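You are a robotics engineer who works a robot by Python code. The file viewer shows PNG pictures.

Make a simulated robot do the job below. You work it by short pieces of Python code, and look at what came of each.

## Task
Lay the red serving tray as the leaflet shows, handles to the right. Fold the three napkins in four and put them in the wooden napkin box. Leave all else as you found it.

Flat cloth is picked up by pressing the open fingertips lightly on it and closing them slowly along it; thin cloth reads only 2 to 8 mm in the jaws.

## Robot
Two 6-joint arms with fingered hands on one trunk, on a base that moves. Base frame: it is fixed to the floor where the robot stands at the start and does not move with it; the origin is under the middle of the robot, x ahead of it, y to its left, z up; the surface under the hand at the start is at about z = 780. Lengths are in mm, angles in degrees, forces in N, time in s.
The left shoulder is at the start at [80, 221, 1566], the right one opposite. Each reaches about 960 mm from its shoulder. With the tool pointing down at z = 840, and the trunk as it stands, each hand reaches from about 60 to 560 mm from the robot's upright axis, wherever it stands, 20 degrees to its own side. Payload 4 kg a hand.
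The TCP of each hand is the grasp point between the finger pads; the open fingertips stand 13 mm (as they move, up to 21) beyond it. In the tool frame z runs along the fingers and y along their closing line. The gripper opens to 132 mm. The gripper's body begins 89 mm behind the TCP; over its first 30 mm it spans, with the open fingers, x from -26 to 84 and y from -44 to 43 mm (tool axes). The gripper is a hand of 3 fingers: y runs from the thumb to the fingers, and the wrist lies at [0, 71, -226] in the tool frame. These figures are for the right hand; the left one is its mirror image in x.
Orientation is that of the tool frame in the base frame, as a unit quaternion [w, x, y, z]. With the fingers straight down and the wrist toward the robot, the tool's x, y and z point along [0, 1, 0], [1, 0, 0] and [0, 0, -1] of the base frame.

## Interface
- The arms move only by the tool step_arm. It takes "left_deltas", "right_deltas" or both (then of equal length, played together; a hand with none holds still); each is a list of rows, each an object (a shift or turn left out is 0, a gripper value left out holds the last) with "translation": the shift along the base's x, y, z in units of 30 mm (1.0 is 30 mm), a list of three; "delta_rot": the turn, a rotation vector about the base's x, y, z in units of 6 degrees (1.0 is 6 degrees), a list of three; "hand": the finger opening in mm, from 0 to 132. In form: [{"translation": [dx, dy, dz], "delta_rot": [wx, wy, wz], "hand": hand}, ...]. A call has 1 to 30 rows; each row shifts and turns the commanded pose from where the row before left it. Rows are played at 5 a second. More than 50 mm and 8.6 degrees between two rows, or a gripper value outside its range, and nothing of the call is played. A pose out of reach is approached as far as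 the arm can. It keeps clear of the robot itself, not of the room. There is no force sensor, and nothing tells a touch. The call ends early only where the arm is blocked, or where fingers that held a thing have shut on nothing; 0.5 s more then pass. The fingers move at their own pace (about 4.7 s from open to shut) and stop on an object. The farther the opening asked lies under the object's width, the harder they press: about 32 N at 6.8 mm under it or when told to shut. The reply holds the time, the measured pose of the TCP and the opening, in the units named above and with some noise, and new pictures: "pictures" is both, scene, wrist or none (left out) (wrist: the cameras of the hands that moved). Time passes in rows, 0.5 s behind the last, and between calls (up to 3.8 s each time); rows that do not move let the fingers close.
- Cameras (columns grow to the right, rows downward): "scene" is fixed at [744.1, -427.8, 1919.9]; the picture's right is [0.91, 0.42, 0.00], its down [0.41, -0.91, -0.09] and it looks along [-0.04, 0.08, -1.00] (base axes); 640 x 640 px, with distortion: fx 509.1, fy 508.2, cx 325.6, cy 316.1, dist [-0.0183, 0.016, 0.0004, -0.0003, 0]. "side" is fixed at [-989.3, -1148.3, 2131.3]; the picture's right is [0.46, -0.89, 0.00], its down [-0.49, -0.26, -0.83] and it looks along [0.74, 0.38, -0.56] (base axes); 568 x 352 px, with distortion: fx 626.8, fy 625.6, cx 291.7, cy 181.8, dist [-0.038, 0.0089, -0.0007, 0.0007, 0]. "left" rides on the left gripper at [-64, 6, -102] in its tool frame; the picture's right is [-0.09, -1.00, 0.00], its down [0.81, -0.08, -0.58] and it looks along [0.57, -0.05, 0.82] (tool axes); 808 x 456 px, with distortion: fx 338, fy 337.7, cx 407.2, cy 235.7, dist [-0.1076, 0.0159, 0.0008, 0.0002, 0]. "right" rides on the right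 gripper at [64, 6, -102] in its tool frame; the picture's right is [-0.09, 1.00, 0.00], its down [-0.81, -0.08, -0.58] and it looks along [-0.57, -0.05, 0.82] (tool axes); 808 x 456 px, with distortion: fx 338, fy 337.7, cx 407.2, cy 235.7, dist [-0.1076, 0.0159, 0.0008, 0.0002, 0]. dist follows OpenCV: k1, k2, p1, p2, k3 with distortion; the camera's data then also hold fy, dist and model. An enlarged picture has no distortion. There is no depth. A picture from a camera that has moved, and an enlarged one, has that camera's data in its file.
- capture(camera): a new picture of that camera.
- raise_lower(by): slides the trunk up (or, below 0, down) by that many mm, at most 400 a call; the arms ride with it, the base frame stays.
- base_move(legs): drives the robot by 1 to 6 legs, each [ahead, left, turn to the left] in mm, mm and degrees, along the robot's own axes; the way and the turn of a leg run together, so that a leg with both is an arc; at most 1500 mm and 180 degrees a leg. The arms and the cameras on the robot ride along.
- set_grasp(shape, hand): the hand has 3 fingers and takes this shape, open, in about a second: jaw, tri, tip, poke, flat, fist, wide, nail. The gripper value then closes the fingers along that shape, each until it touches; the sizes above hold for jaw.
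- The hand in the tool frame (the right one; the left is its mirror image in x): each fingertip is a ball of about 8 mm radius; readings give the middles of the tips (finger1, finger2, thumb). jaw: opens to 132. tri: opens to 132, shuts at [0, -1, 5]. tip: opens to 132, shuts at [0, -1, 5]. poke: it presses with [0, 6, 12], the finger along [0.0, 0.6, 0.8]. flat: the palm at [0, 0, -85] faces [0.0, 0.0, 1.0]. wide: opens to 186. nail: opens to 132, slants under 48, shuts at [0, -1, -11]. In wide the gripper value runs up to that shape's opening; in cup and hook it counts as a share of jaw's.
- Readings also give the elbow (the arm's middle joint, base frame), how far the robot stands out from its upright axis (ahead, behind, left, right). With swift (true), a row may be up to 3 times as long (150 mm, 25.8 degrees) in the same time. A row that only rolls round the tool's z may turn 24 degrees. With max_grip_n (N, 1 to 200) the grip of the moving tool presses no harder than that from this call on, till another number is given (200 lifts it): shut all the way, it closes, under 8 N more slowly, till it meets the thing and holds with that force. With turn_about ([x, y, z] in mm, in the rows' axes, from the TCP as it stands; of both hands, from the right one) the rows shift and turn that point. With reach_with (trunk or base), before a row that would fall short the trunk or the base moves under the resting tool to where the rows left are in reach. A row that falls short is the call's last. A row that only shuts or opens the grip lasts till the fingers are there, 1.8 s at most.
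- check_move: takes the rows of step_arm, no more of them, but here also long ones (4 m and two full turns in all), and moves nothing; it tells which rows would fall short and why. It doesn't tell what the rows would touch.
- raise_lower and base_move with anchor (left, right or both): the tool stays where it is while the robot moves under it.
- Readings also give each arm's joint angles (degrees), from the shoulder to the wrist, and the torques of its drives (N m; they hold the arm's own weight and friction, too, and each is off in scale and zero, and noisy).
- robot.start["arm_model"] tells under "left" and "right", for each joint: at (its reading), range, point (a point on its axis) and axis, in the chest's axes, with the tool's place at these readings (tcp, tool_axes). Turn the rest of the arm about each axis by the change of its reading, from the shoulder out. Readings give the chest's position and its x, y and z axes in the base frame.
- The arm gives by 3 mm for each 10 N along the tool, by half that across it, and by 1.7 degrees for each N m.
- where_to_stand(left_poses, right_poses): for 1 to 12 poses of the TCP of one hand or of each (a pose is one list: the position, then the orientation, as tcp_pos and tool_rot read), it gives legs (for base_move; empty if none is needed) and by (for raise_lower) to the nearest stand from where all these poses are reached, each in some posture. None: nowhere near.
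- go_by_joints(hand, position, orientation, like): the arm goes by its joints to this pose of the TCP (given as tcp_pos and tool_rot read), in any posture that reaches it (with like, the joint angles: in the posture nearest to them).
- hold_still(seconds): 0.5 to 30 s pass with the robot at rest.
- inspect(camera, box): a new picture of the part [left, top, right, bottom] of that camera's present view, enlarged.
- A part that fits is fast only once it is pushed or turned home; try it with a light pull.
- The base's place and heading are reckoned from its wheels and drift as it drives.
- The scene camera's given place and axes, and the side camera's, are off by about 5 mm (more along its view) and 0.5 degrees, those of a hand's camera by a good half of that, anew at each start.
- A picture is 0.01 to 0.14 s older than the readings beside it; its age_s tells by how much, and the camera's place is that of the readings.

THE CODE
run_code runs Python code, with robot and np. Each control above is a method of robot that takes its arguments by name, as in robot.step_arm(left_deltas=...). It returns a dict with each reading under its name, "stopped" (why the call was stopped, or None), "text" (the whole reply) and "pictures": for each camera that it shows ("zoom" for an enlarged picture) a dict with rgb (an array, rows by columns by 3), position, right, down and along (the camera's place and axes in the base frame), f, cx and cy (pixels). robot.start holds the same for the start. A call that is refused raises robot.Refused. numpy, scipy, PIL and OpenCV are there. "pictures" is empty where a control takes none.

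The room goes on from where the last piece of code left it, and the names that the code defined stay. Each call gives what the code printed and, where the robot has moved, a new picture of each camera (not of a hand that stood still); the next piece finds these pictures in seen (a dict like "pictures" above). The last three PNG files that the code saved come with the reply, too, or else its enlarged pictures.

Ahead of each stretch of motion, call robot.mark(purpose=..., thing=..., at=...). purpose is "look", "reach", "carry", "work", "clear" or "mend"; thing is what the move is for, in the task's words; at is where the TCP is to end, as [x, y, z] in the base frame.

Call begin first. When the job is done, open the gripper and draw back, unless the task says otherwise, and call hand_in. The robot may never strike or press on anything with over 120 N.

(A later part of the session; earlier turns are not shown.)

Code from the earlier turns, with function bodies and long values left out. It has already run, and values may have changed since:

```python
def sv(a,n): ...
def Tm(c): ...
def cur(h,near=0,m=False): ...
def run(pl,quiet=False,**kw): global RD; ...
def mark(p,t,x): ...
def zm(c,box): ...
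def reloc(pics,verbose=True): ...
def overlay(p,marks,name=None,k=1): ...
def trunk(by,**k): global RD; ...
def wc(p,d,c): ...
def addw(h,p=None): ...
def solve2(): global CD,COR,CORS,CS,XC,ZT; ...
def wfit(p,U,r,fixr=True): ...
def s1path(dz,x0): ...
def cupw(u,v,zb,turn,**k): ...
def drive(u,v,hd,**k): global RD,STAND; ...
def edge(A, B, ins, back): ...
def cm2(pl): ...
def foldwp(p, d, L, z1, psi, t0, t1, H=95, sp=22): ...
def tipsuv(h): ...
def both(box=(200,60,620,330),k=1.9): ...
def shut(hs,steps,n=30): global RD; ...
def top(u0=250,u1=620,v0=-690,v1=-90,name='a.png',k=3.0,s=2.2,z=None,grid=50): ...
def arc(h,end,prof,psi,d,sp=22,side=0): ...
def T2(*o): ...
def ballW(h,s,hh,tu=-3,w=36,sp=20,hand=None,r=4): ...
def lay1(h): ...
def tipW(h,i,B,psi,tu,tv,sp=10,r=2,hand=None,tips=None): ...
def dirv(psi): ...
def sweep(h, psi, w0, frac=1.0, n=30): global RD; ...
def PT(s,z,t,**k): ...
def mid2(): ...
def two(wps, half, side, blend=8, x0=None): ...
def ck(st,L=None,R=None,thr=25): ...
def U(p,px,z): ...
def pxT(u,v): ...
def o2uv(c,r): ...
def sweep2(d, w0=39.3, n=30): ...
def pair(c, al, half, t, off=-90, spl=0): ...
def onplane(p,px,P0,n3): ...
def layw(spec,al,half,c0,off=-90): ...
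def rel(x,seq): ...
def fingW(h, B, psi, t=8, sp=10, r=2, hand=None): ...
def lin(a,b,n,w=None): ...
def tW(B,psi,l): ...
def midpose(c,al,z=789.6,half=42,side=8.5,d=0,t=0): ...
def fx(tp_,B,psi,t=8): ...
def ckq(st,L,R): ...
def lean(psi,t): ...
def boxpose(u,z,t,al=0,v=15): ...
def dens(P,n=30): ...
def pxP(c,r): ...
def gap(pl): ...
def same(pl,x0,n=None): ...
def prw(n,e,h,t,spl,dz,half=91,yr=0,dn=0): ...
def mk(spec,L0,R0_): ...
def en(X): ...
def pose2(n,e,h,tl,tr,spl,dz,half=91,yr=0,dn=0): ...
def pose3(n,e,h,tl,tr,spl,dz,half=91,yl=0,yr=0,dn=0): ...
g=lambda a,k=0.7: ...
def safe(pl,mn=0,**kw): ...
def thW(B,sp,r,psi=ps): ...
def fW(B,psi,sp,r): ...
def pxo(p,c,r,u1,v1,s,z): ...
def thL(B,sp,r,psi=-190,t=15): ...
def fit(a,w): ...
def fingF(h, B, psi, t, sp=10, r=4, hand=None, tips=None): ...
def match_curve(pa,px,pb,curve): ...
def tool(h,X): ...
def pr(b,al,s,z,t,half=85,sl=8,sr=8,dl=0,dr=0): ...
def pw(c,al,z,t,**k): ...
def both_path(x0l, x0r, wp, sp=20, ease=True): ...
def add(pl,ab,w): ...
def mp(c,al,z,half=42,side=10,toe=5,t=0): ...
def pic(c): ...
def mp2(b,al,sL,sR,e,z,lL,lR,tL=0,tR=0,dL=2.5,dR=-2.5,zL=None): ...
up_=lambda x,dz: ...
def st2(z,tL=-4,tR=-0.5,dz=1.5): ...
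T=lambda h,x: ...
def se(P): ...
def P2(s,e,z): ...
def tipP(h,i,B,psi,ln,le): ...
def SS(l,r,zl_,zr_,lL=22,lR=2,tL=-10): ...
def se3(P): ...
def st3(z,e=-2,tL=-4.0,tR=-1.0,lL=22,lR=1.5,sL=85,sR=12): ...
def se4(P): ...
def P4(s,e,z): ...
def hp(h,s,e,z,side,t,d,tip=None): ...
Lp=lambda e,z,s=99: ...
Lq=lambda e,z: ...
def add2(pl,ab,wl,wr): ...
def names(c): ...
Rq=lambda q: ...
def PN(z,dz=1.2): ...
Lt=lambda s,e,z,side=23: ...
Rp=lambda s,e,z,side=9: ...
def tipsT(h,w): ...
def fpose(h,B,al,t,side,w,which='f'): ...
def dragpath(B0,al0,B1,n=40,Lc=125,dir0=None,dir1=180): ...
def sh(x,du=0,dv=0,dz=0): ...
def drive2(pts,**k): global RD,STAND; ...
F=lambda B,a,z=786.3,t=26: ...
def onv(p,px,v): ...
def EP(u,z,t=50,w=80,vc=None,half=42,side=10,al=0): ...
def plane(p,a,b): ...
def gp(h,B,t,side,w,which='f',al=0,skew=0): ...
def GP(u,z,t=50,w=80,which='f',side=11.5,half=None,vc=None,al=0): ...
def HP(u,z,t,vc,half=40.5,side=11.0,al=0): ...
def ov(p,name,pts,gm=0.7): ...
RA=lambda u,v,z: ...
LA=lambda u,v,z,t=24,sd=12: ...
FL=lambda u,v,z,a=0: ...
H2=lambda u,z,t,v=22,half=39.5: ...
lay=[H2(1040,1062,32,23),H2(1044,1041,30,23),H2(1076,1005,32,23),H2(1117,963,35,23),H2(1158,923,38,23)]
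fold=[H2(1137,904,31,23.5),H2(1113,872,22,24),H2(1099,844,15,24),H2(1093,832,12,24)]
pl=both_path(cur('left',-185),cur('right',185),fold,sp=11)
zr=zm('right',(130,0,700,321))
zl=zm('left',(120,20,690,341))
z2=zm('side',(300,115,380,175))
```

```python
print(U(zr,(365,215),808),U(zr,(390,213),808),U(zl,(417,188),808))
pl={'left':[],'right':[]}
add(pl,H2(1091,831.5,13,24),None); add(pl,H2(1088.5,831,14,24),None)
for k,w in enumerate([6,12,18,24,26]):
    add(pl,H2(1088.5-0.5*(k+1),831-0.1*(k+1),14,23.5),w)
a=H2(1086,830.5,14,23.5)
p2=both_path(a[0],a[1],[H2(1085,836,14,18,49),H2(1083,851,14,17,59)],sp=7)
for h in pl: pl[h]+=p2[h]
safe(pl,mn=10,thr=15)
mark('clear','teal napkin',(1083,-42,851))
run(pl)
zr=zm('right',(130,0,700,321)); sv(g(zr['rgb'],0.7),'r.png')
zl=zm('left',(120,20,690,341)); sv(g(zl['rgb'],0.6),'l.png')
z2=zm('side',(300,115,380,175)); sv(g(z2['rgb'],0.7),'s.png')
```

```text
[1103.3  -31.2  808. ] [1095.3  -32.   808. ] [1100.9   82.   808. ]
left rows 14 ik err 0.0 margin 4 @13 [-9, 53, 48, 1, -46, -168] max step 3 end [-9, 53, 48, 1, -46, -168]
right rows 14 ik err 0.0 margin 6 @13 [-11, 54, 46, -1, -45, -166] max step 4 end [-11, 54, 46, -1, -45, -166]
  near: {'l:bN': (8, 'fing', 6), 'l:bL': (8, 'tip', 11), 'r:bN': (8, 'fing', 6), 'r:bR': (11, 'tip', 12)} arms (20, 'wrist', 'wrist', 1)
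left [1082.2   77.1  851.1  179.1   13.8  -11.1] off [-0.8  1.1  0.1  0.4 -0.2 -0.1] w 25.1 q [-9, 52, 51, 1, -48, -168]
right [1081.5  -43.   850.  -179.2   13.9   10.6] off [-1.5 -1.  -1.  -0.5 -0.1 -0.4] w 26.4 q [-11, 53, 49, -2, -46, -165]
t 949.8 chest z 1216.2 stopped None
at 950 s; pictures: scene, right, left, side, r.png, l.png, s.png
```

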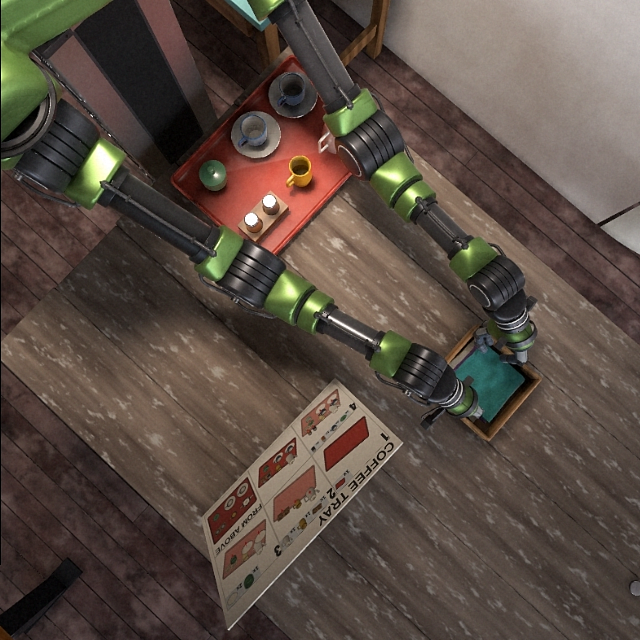

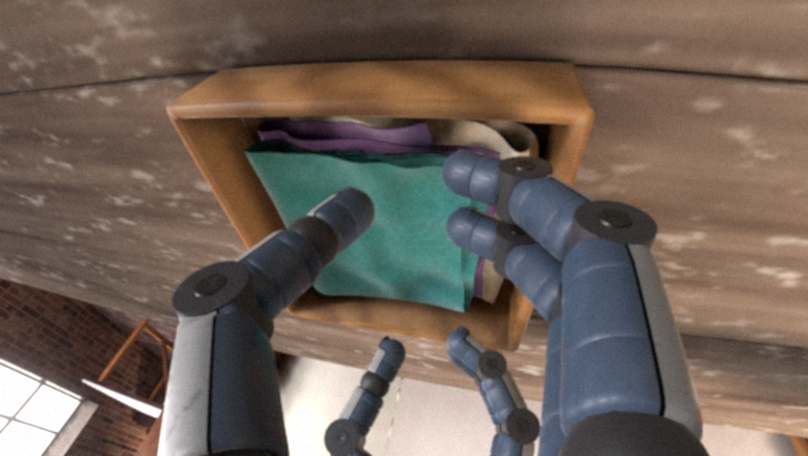

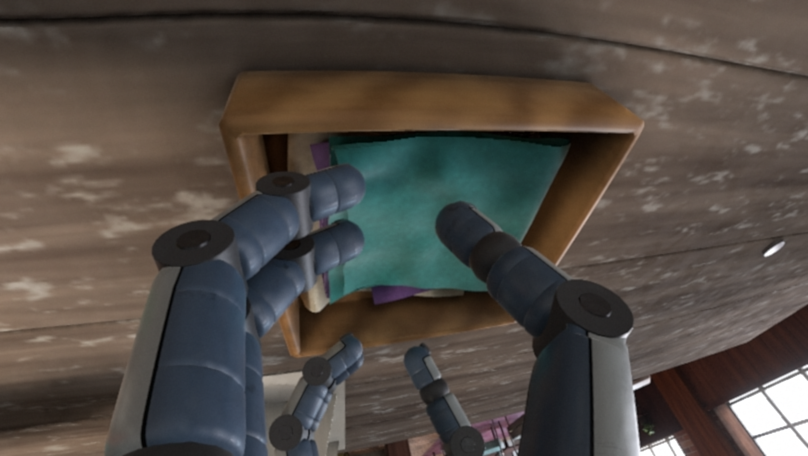

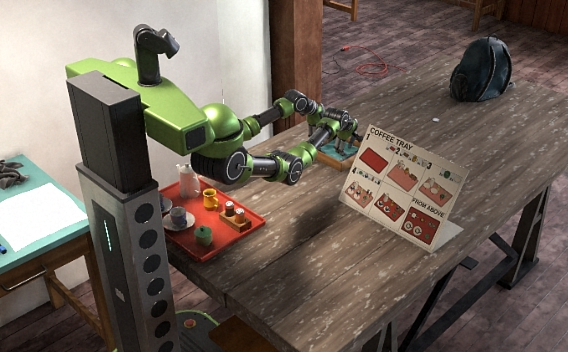

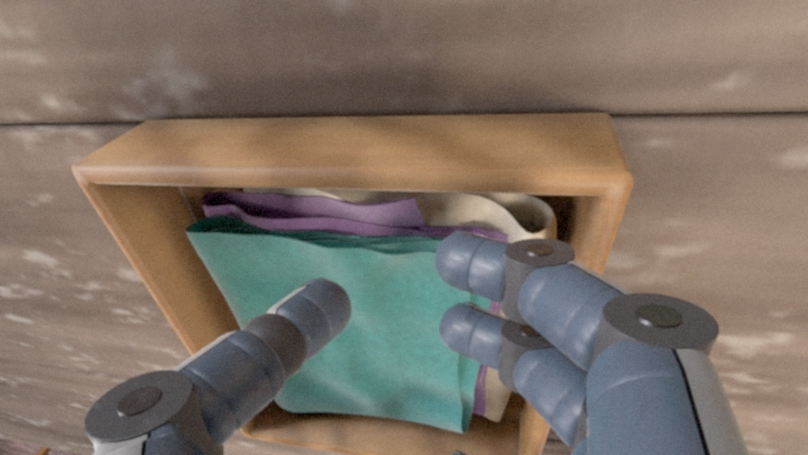

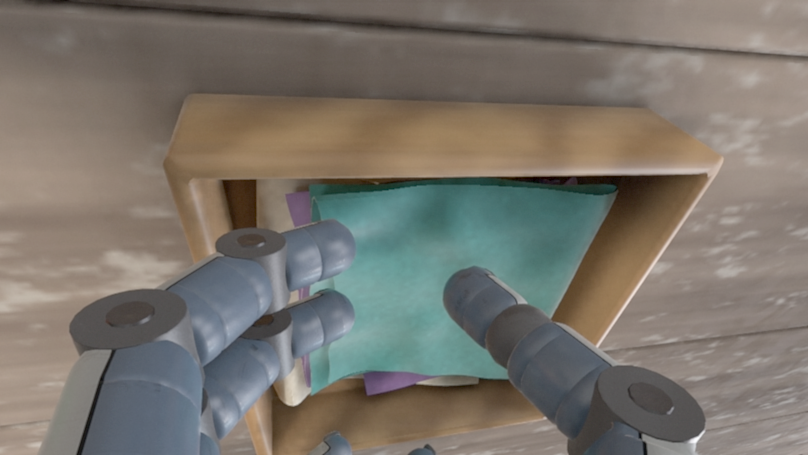

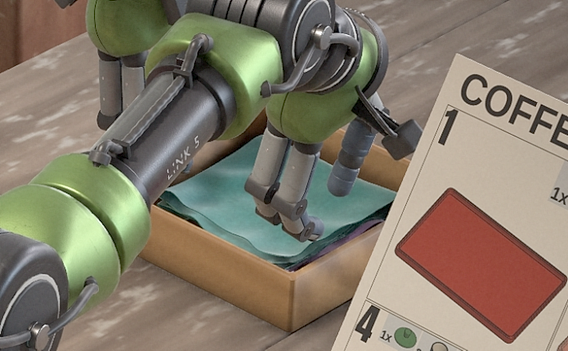

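```python
mark('clear','teal napkin',(830,-150,1150))
trunk(255)
xl=cur('left',-180); xr=cur('right',180)
Le=np.r_[850,140,1130,-176,30,-8.]; Re=np.r_[850,-120,1130,174,30,8.]
pl=both_path(xl,xr,[(Le,Re)],sp=24)
pl['left'][0]=(pl['left'][0][0],90); pl['right'][0]=(pl['right'][0][0],90)
safe(pl,mn=10,thr=60); cm2(pl)
run(pl)
top(990,1230,-100,140,name='b.png',k=4,s=3,z=810)
z2=zm('side',(295,125,375,175)); sv(g(z2['rgb'],0.7),'s.png')
z3=zm('side',(145,155,275,265)); sv(g(z3['rgb'],0.8),'t.png')
```

```text
left [1082.8   77.3 1104.8  179.1   13.8  -11.1] off [0. 0. 0. 0. 0. 0.] w 25.1 q [-9, 52, 51, 1, -48, -168]
right [1081.8  -43.2 1104.1 -179.2   13.7   10.6] off [0. 0. 0. 0. 0. 0.] w 26.4 q [-11, 53, 49, -2, -47, -165]
t 953.4 chest z 1469.0 stopped None
left rows 13 ik err 0.0 margin 5 @0 [-9, 51, 53, 0, -48, -167] max step 9 end [-10, 8, 122, -9, -60, -162]
right rows 13 ik err 0.0 margin 7 @0 [-11, 51, 51, -2, -47, -165] max step 9 end [-11, 8, 121, -11, -60, -160]
  near: {} arms (63, 'wrist', 'wrist', 0)
every row is in reach
left fingertips at the last pose, as now bent (base frame): [[838.0, -85.0, 1114.0], [832.0, -108.0, 1118.0], [872.0, -102.0, 1138.0]]
right fingertips at the last pose, as now bent (base frame): [[764.0, -352.0, 1115.0], [771.0, -329.0, 1119.0], [801.0, -356.0, 1138.0]]
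left [ 850.3  139.8 1131.5 -176.1   29.9   -7.8] off [ 0.3 -0.2  1.5 -0.1 -0.1  0.2] w 91.1 q [-10, 8, 122, -9, -60, -163]
right [ 849.9 -119.9 1131.6  173.9   29.9    8.1] off [-0.1  0.1  1.6 -0.1 -0.1  0.1] w 90.5 q [-11, 8, 122, -11, -61, -159]
t 956.5 chest z 1468.8 stopped None
at 957 s; pictures: scene, right, left, side, b.png, s.png, t.png
```

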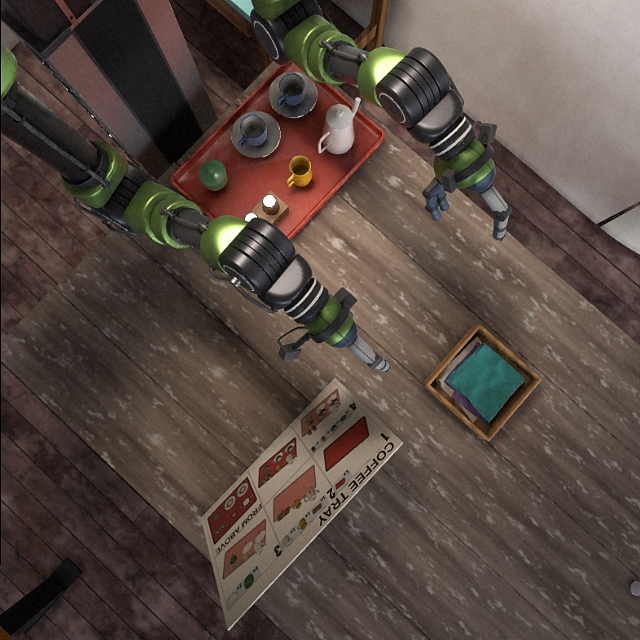

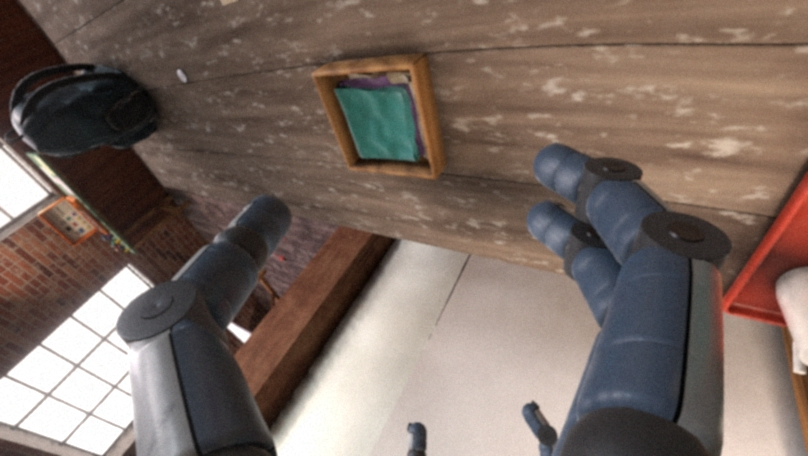

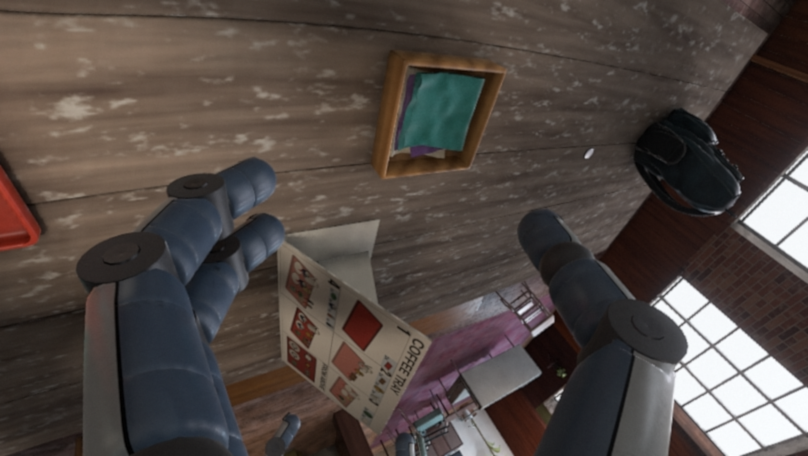

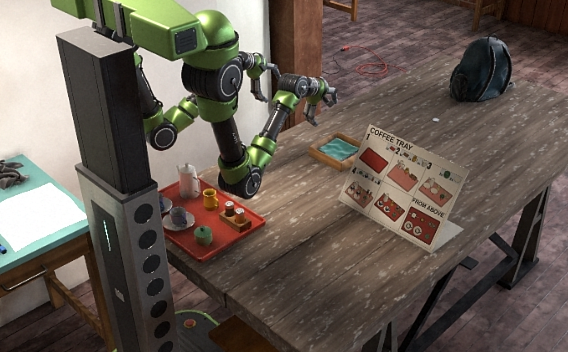

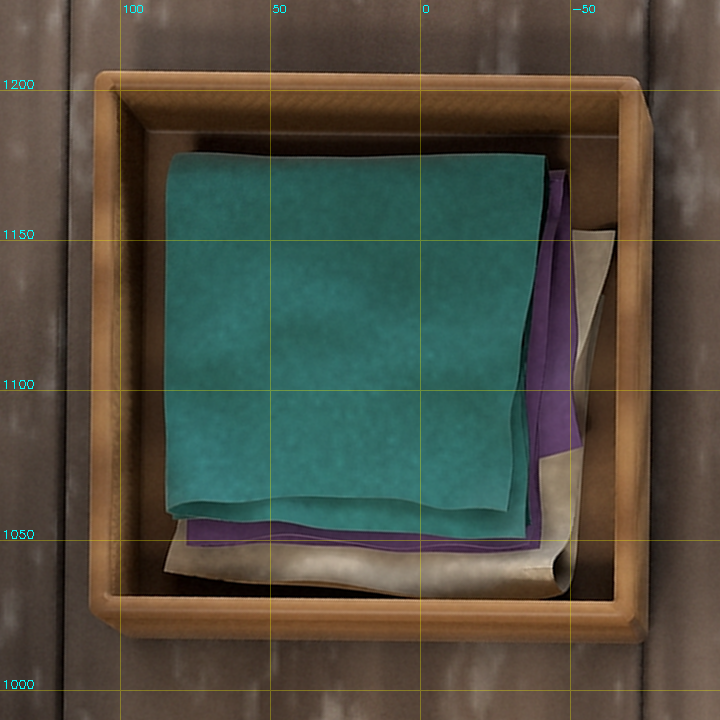

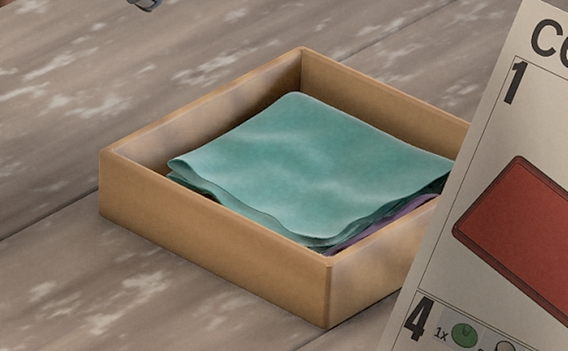

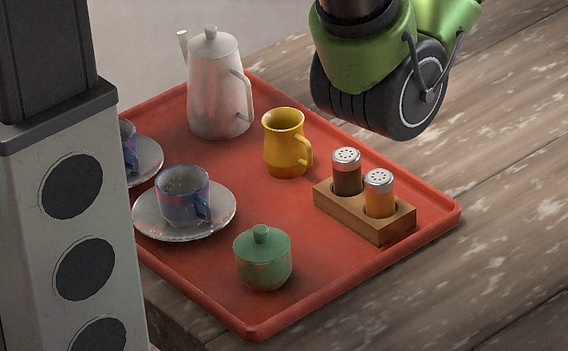

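```python
top(260,610,-130,340,name='t.png',k=3,s=2.0,z=815)
top(840,1060,-700,-170,name='l.png',k=4,s=2.4,z=800,grid=1000)
now=robot.capture(camera='scene')['pictures']['scene']['rgb']; st0=robot.start['pictures']['scene']['rgb']
sv(np.hstack([st0,now]),'d.png')
```

```text
at 957 s; pictures: t.png, l.png, d.png
```

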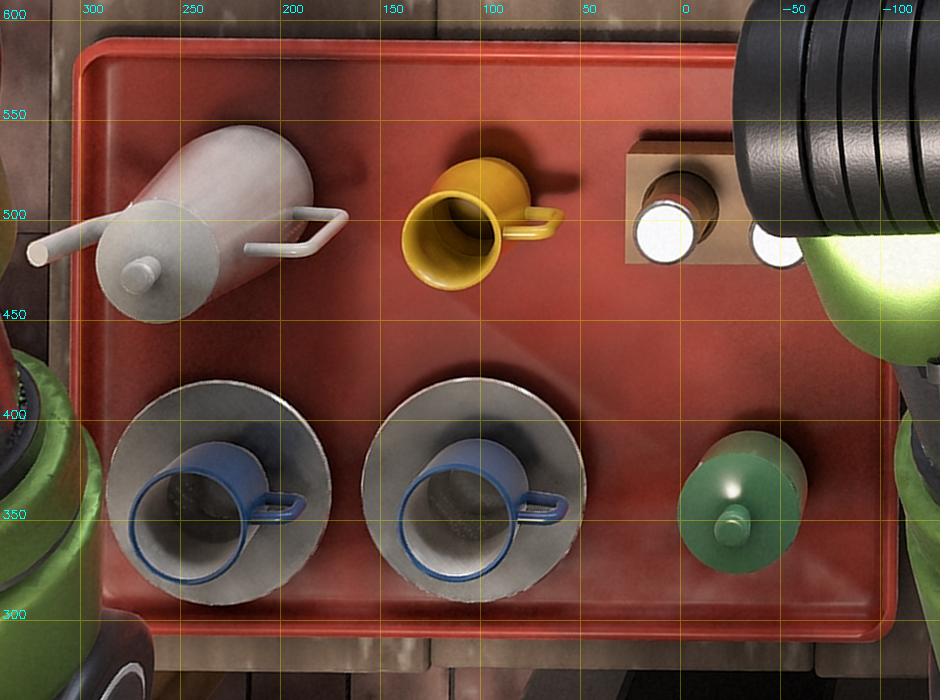

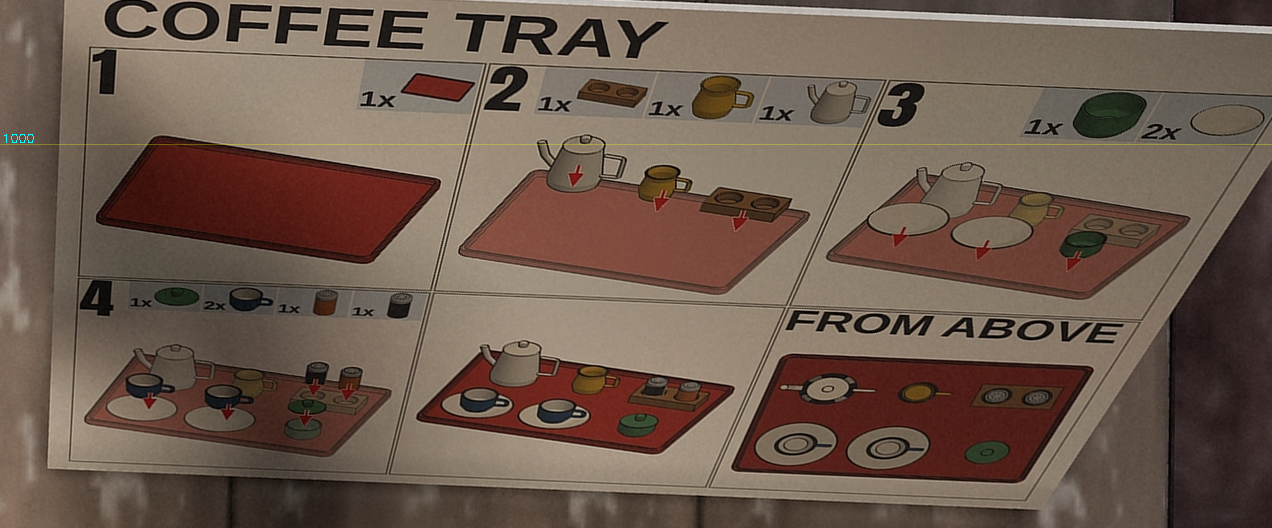

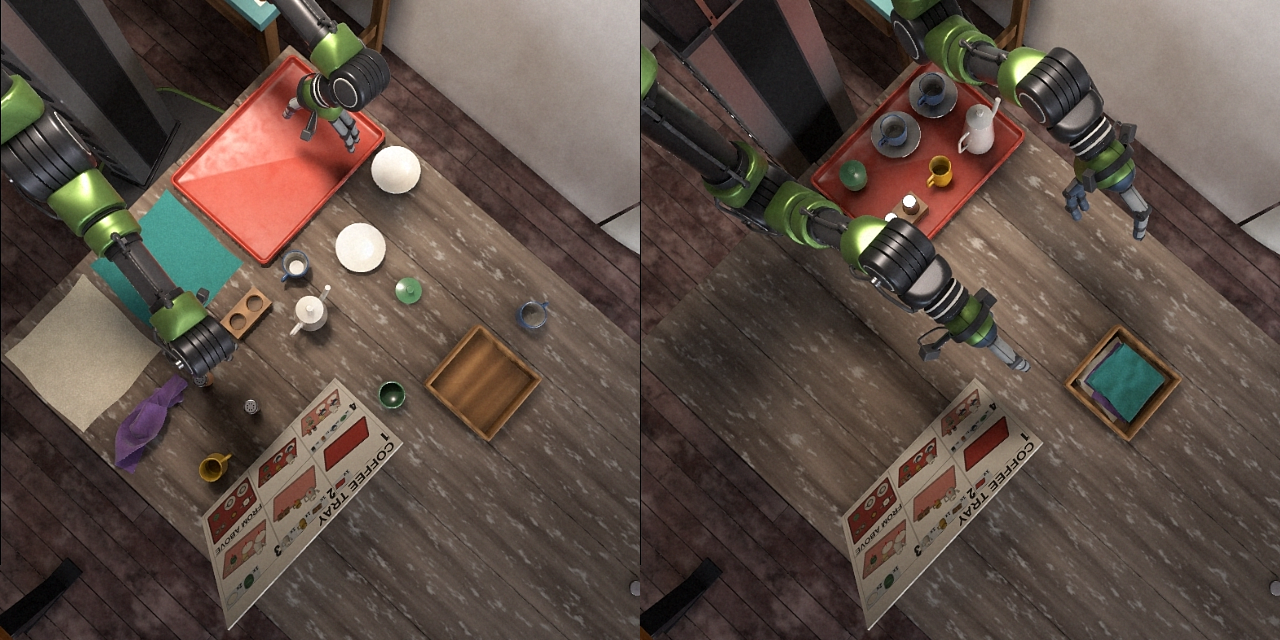

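Request:
hand_in()

```text
Handed in.
```

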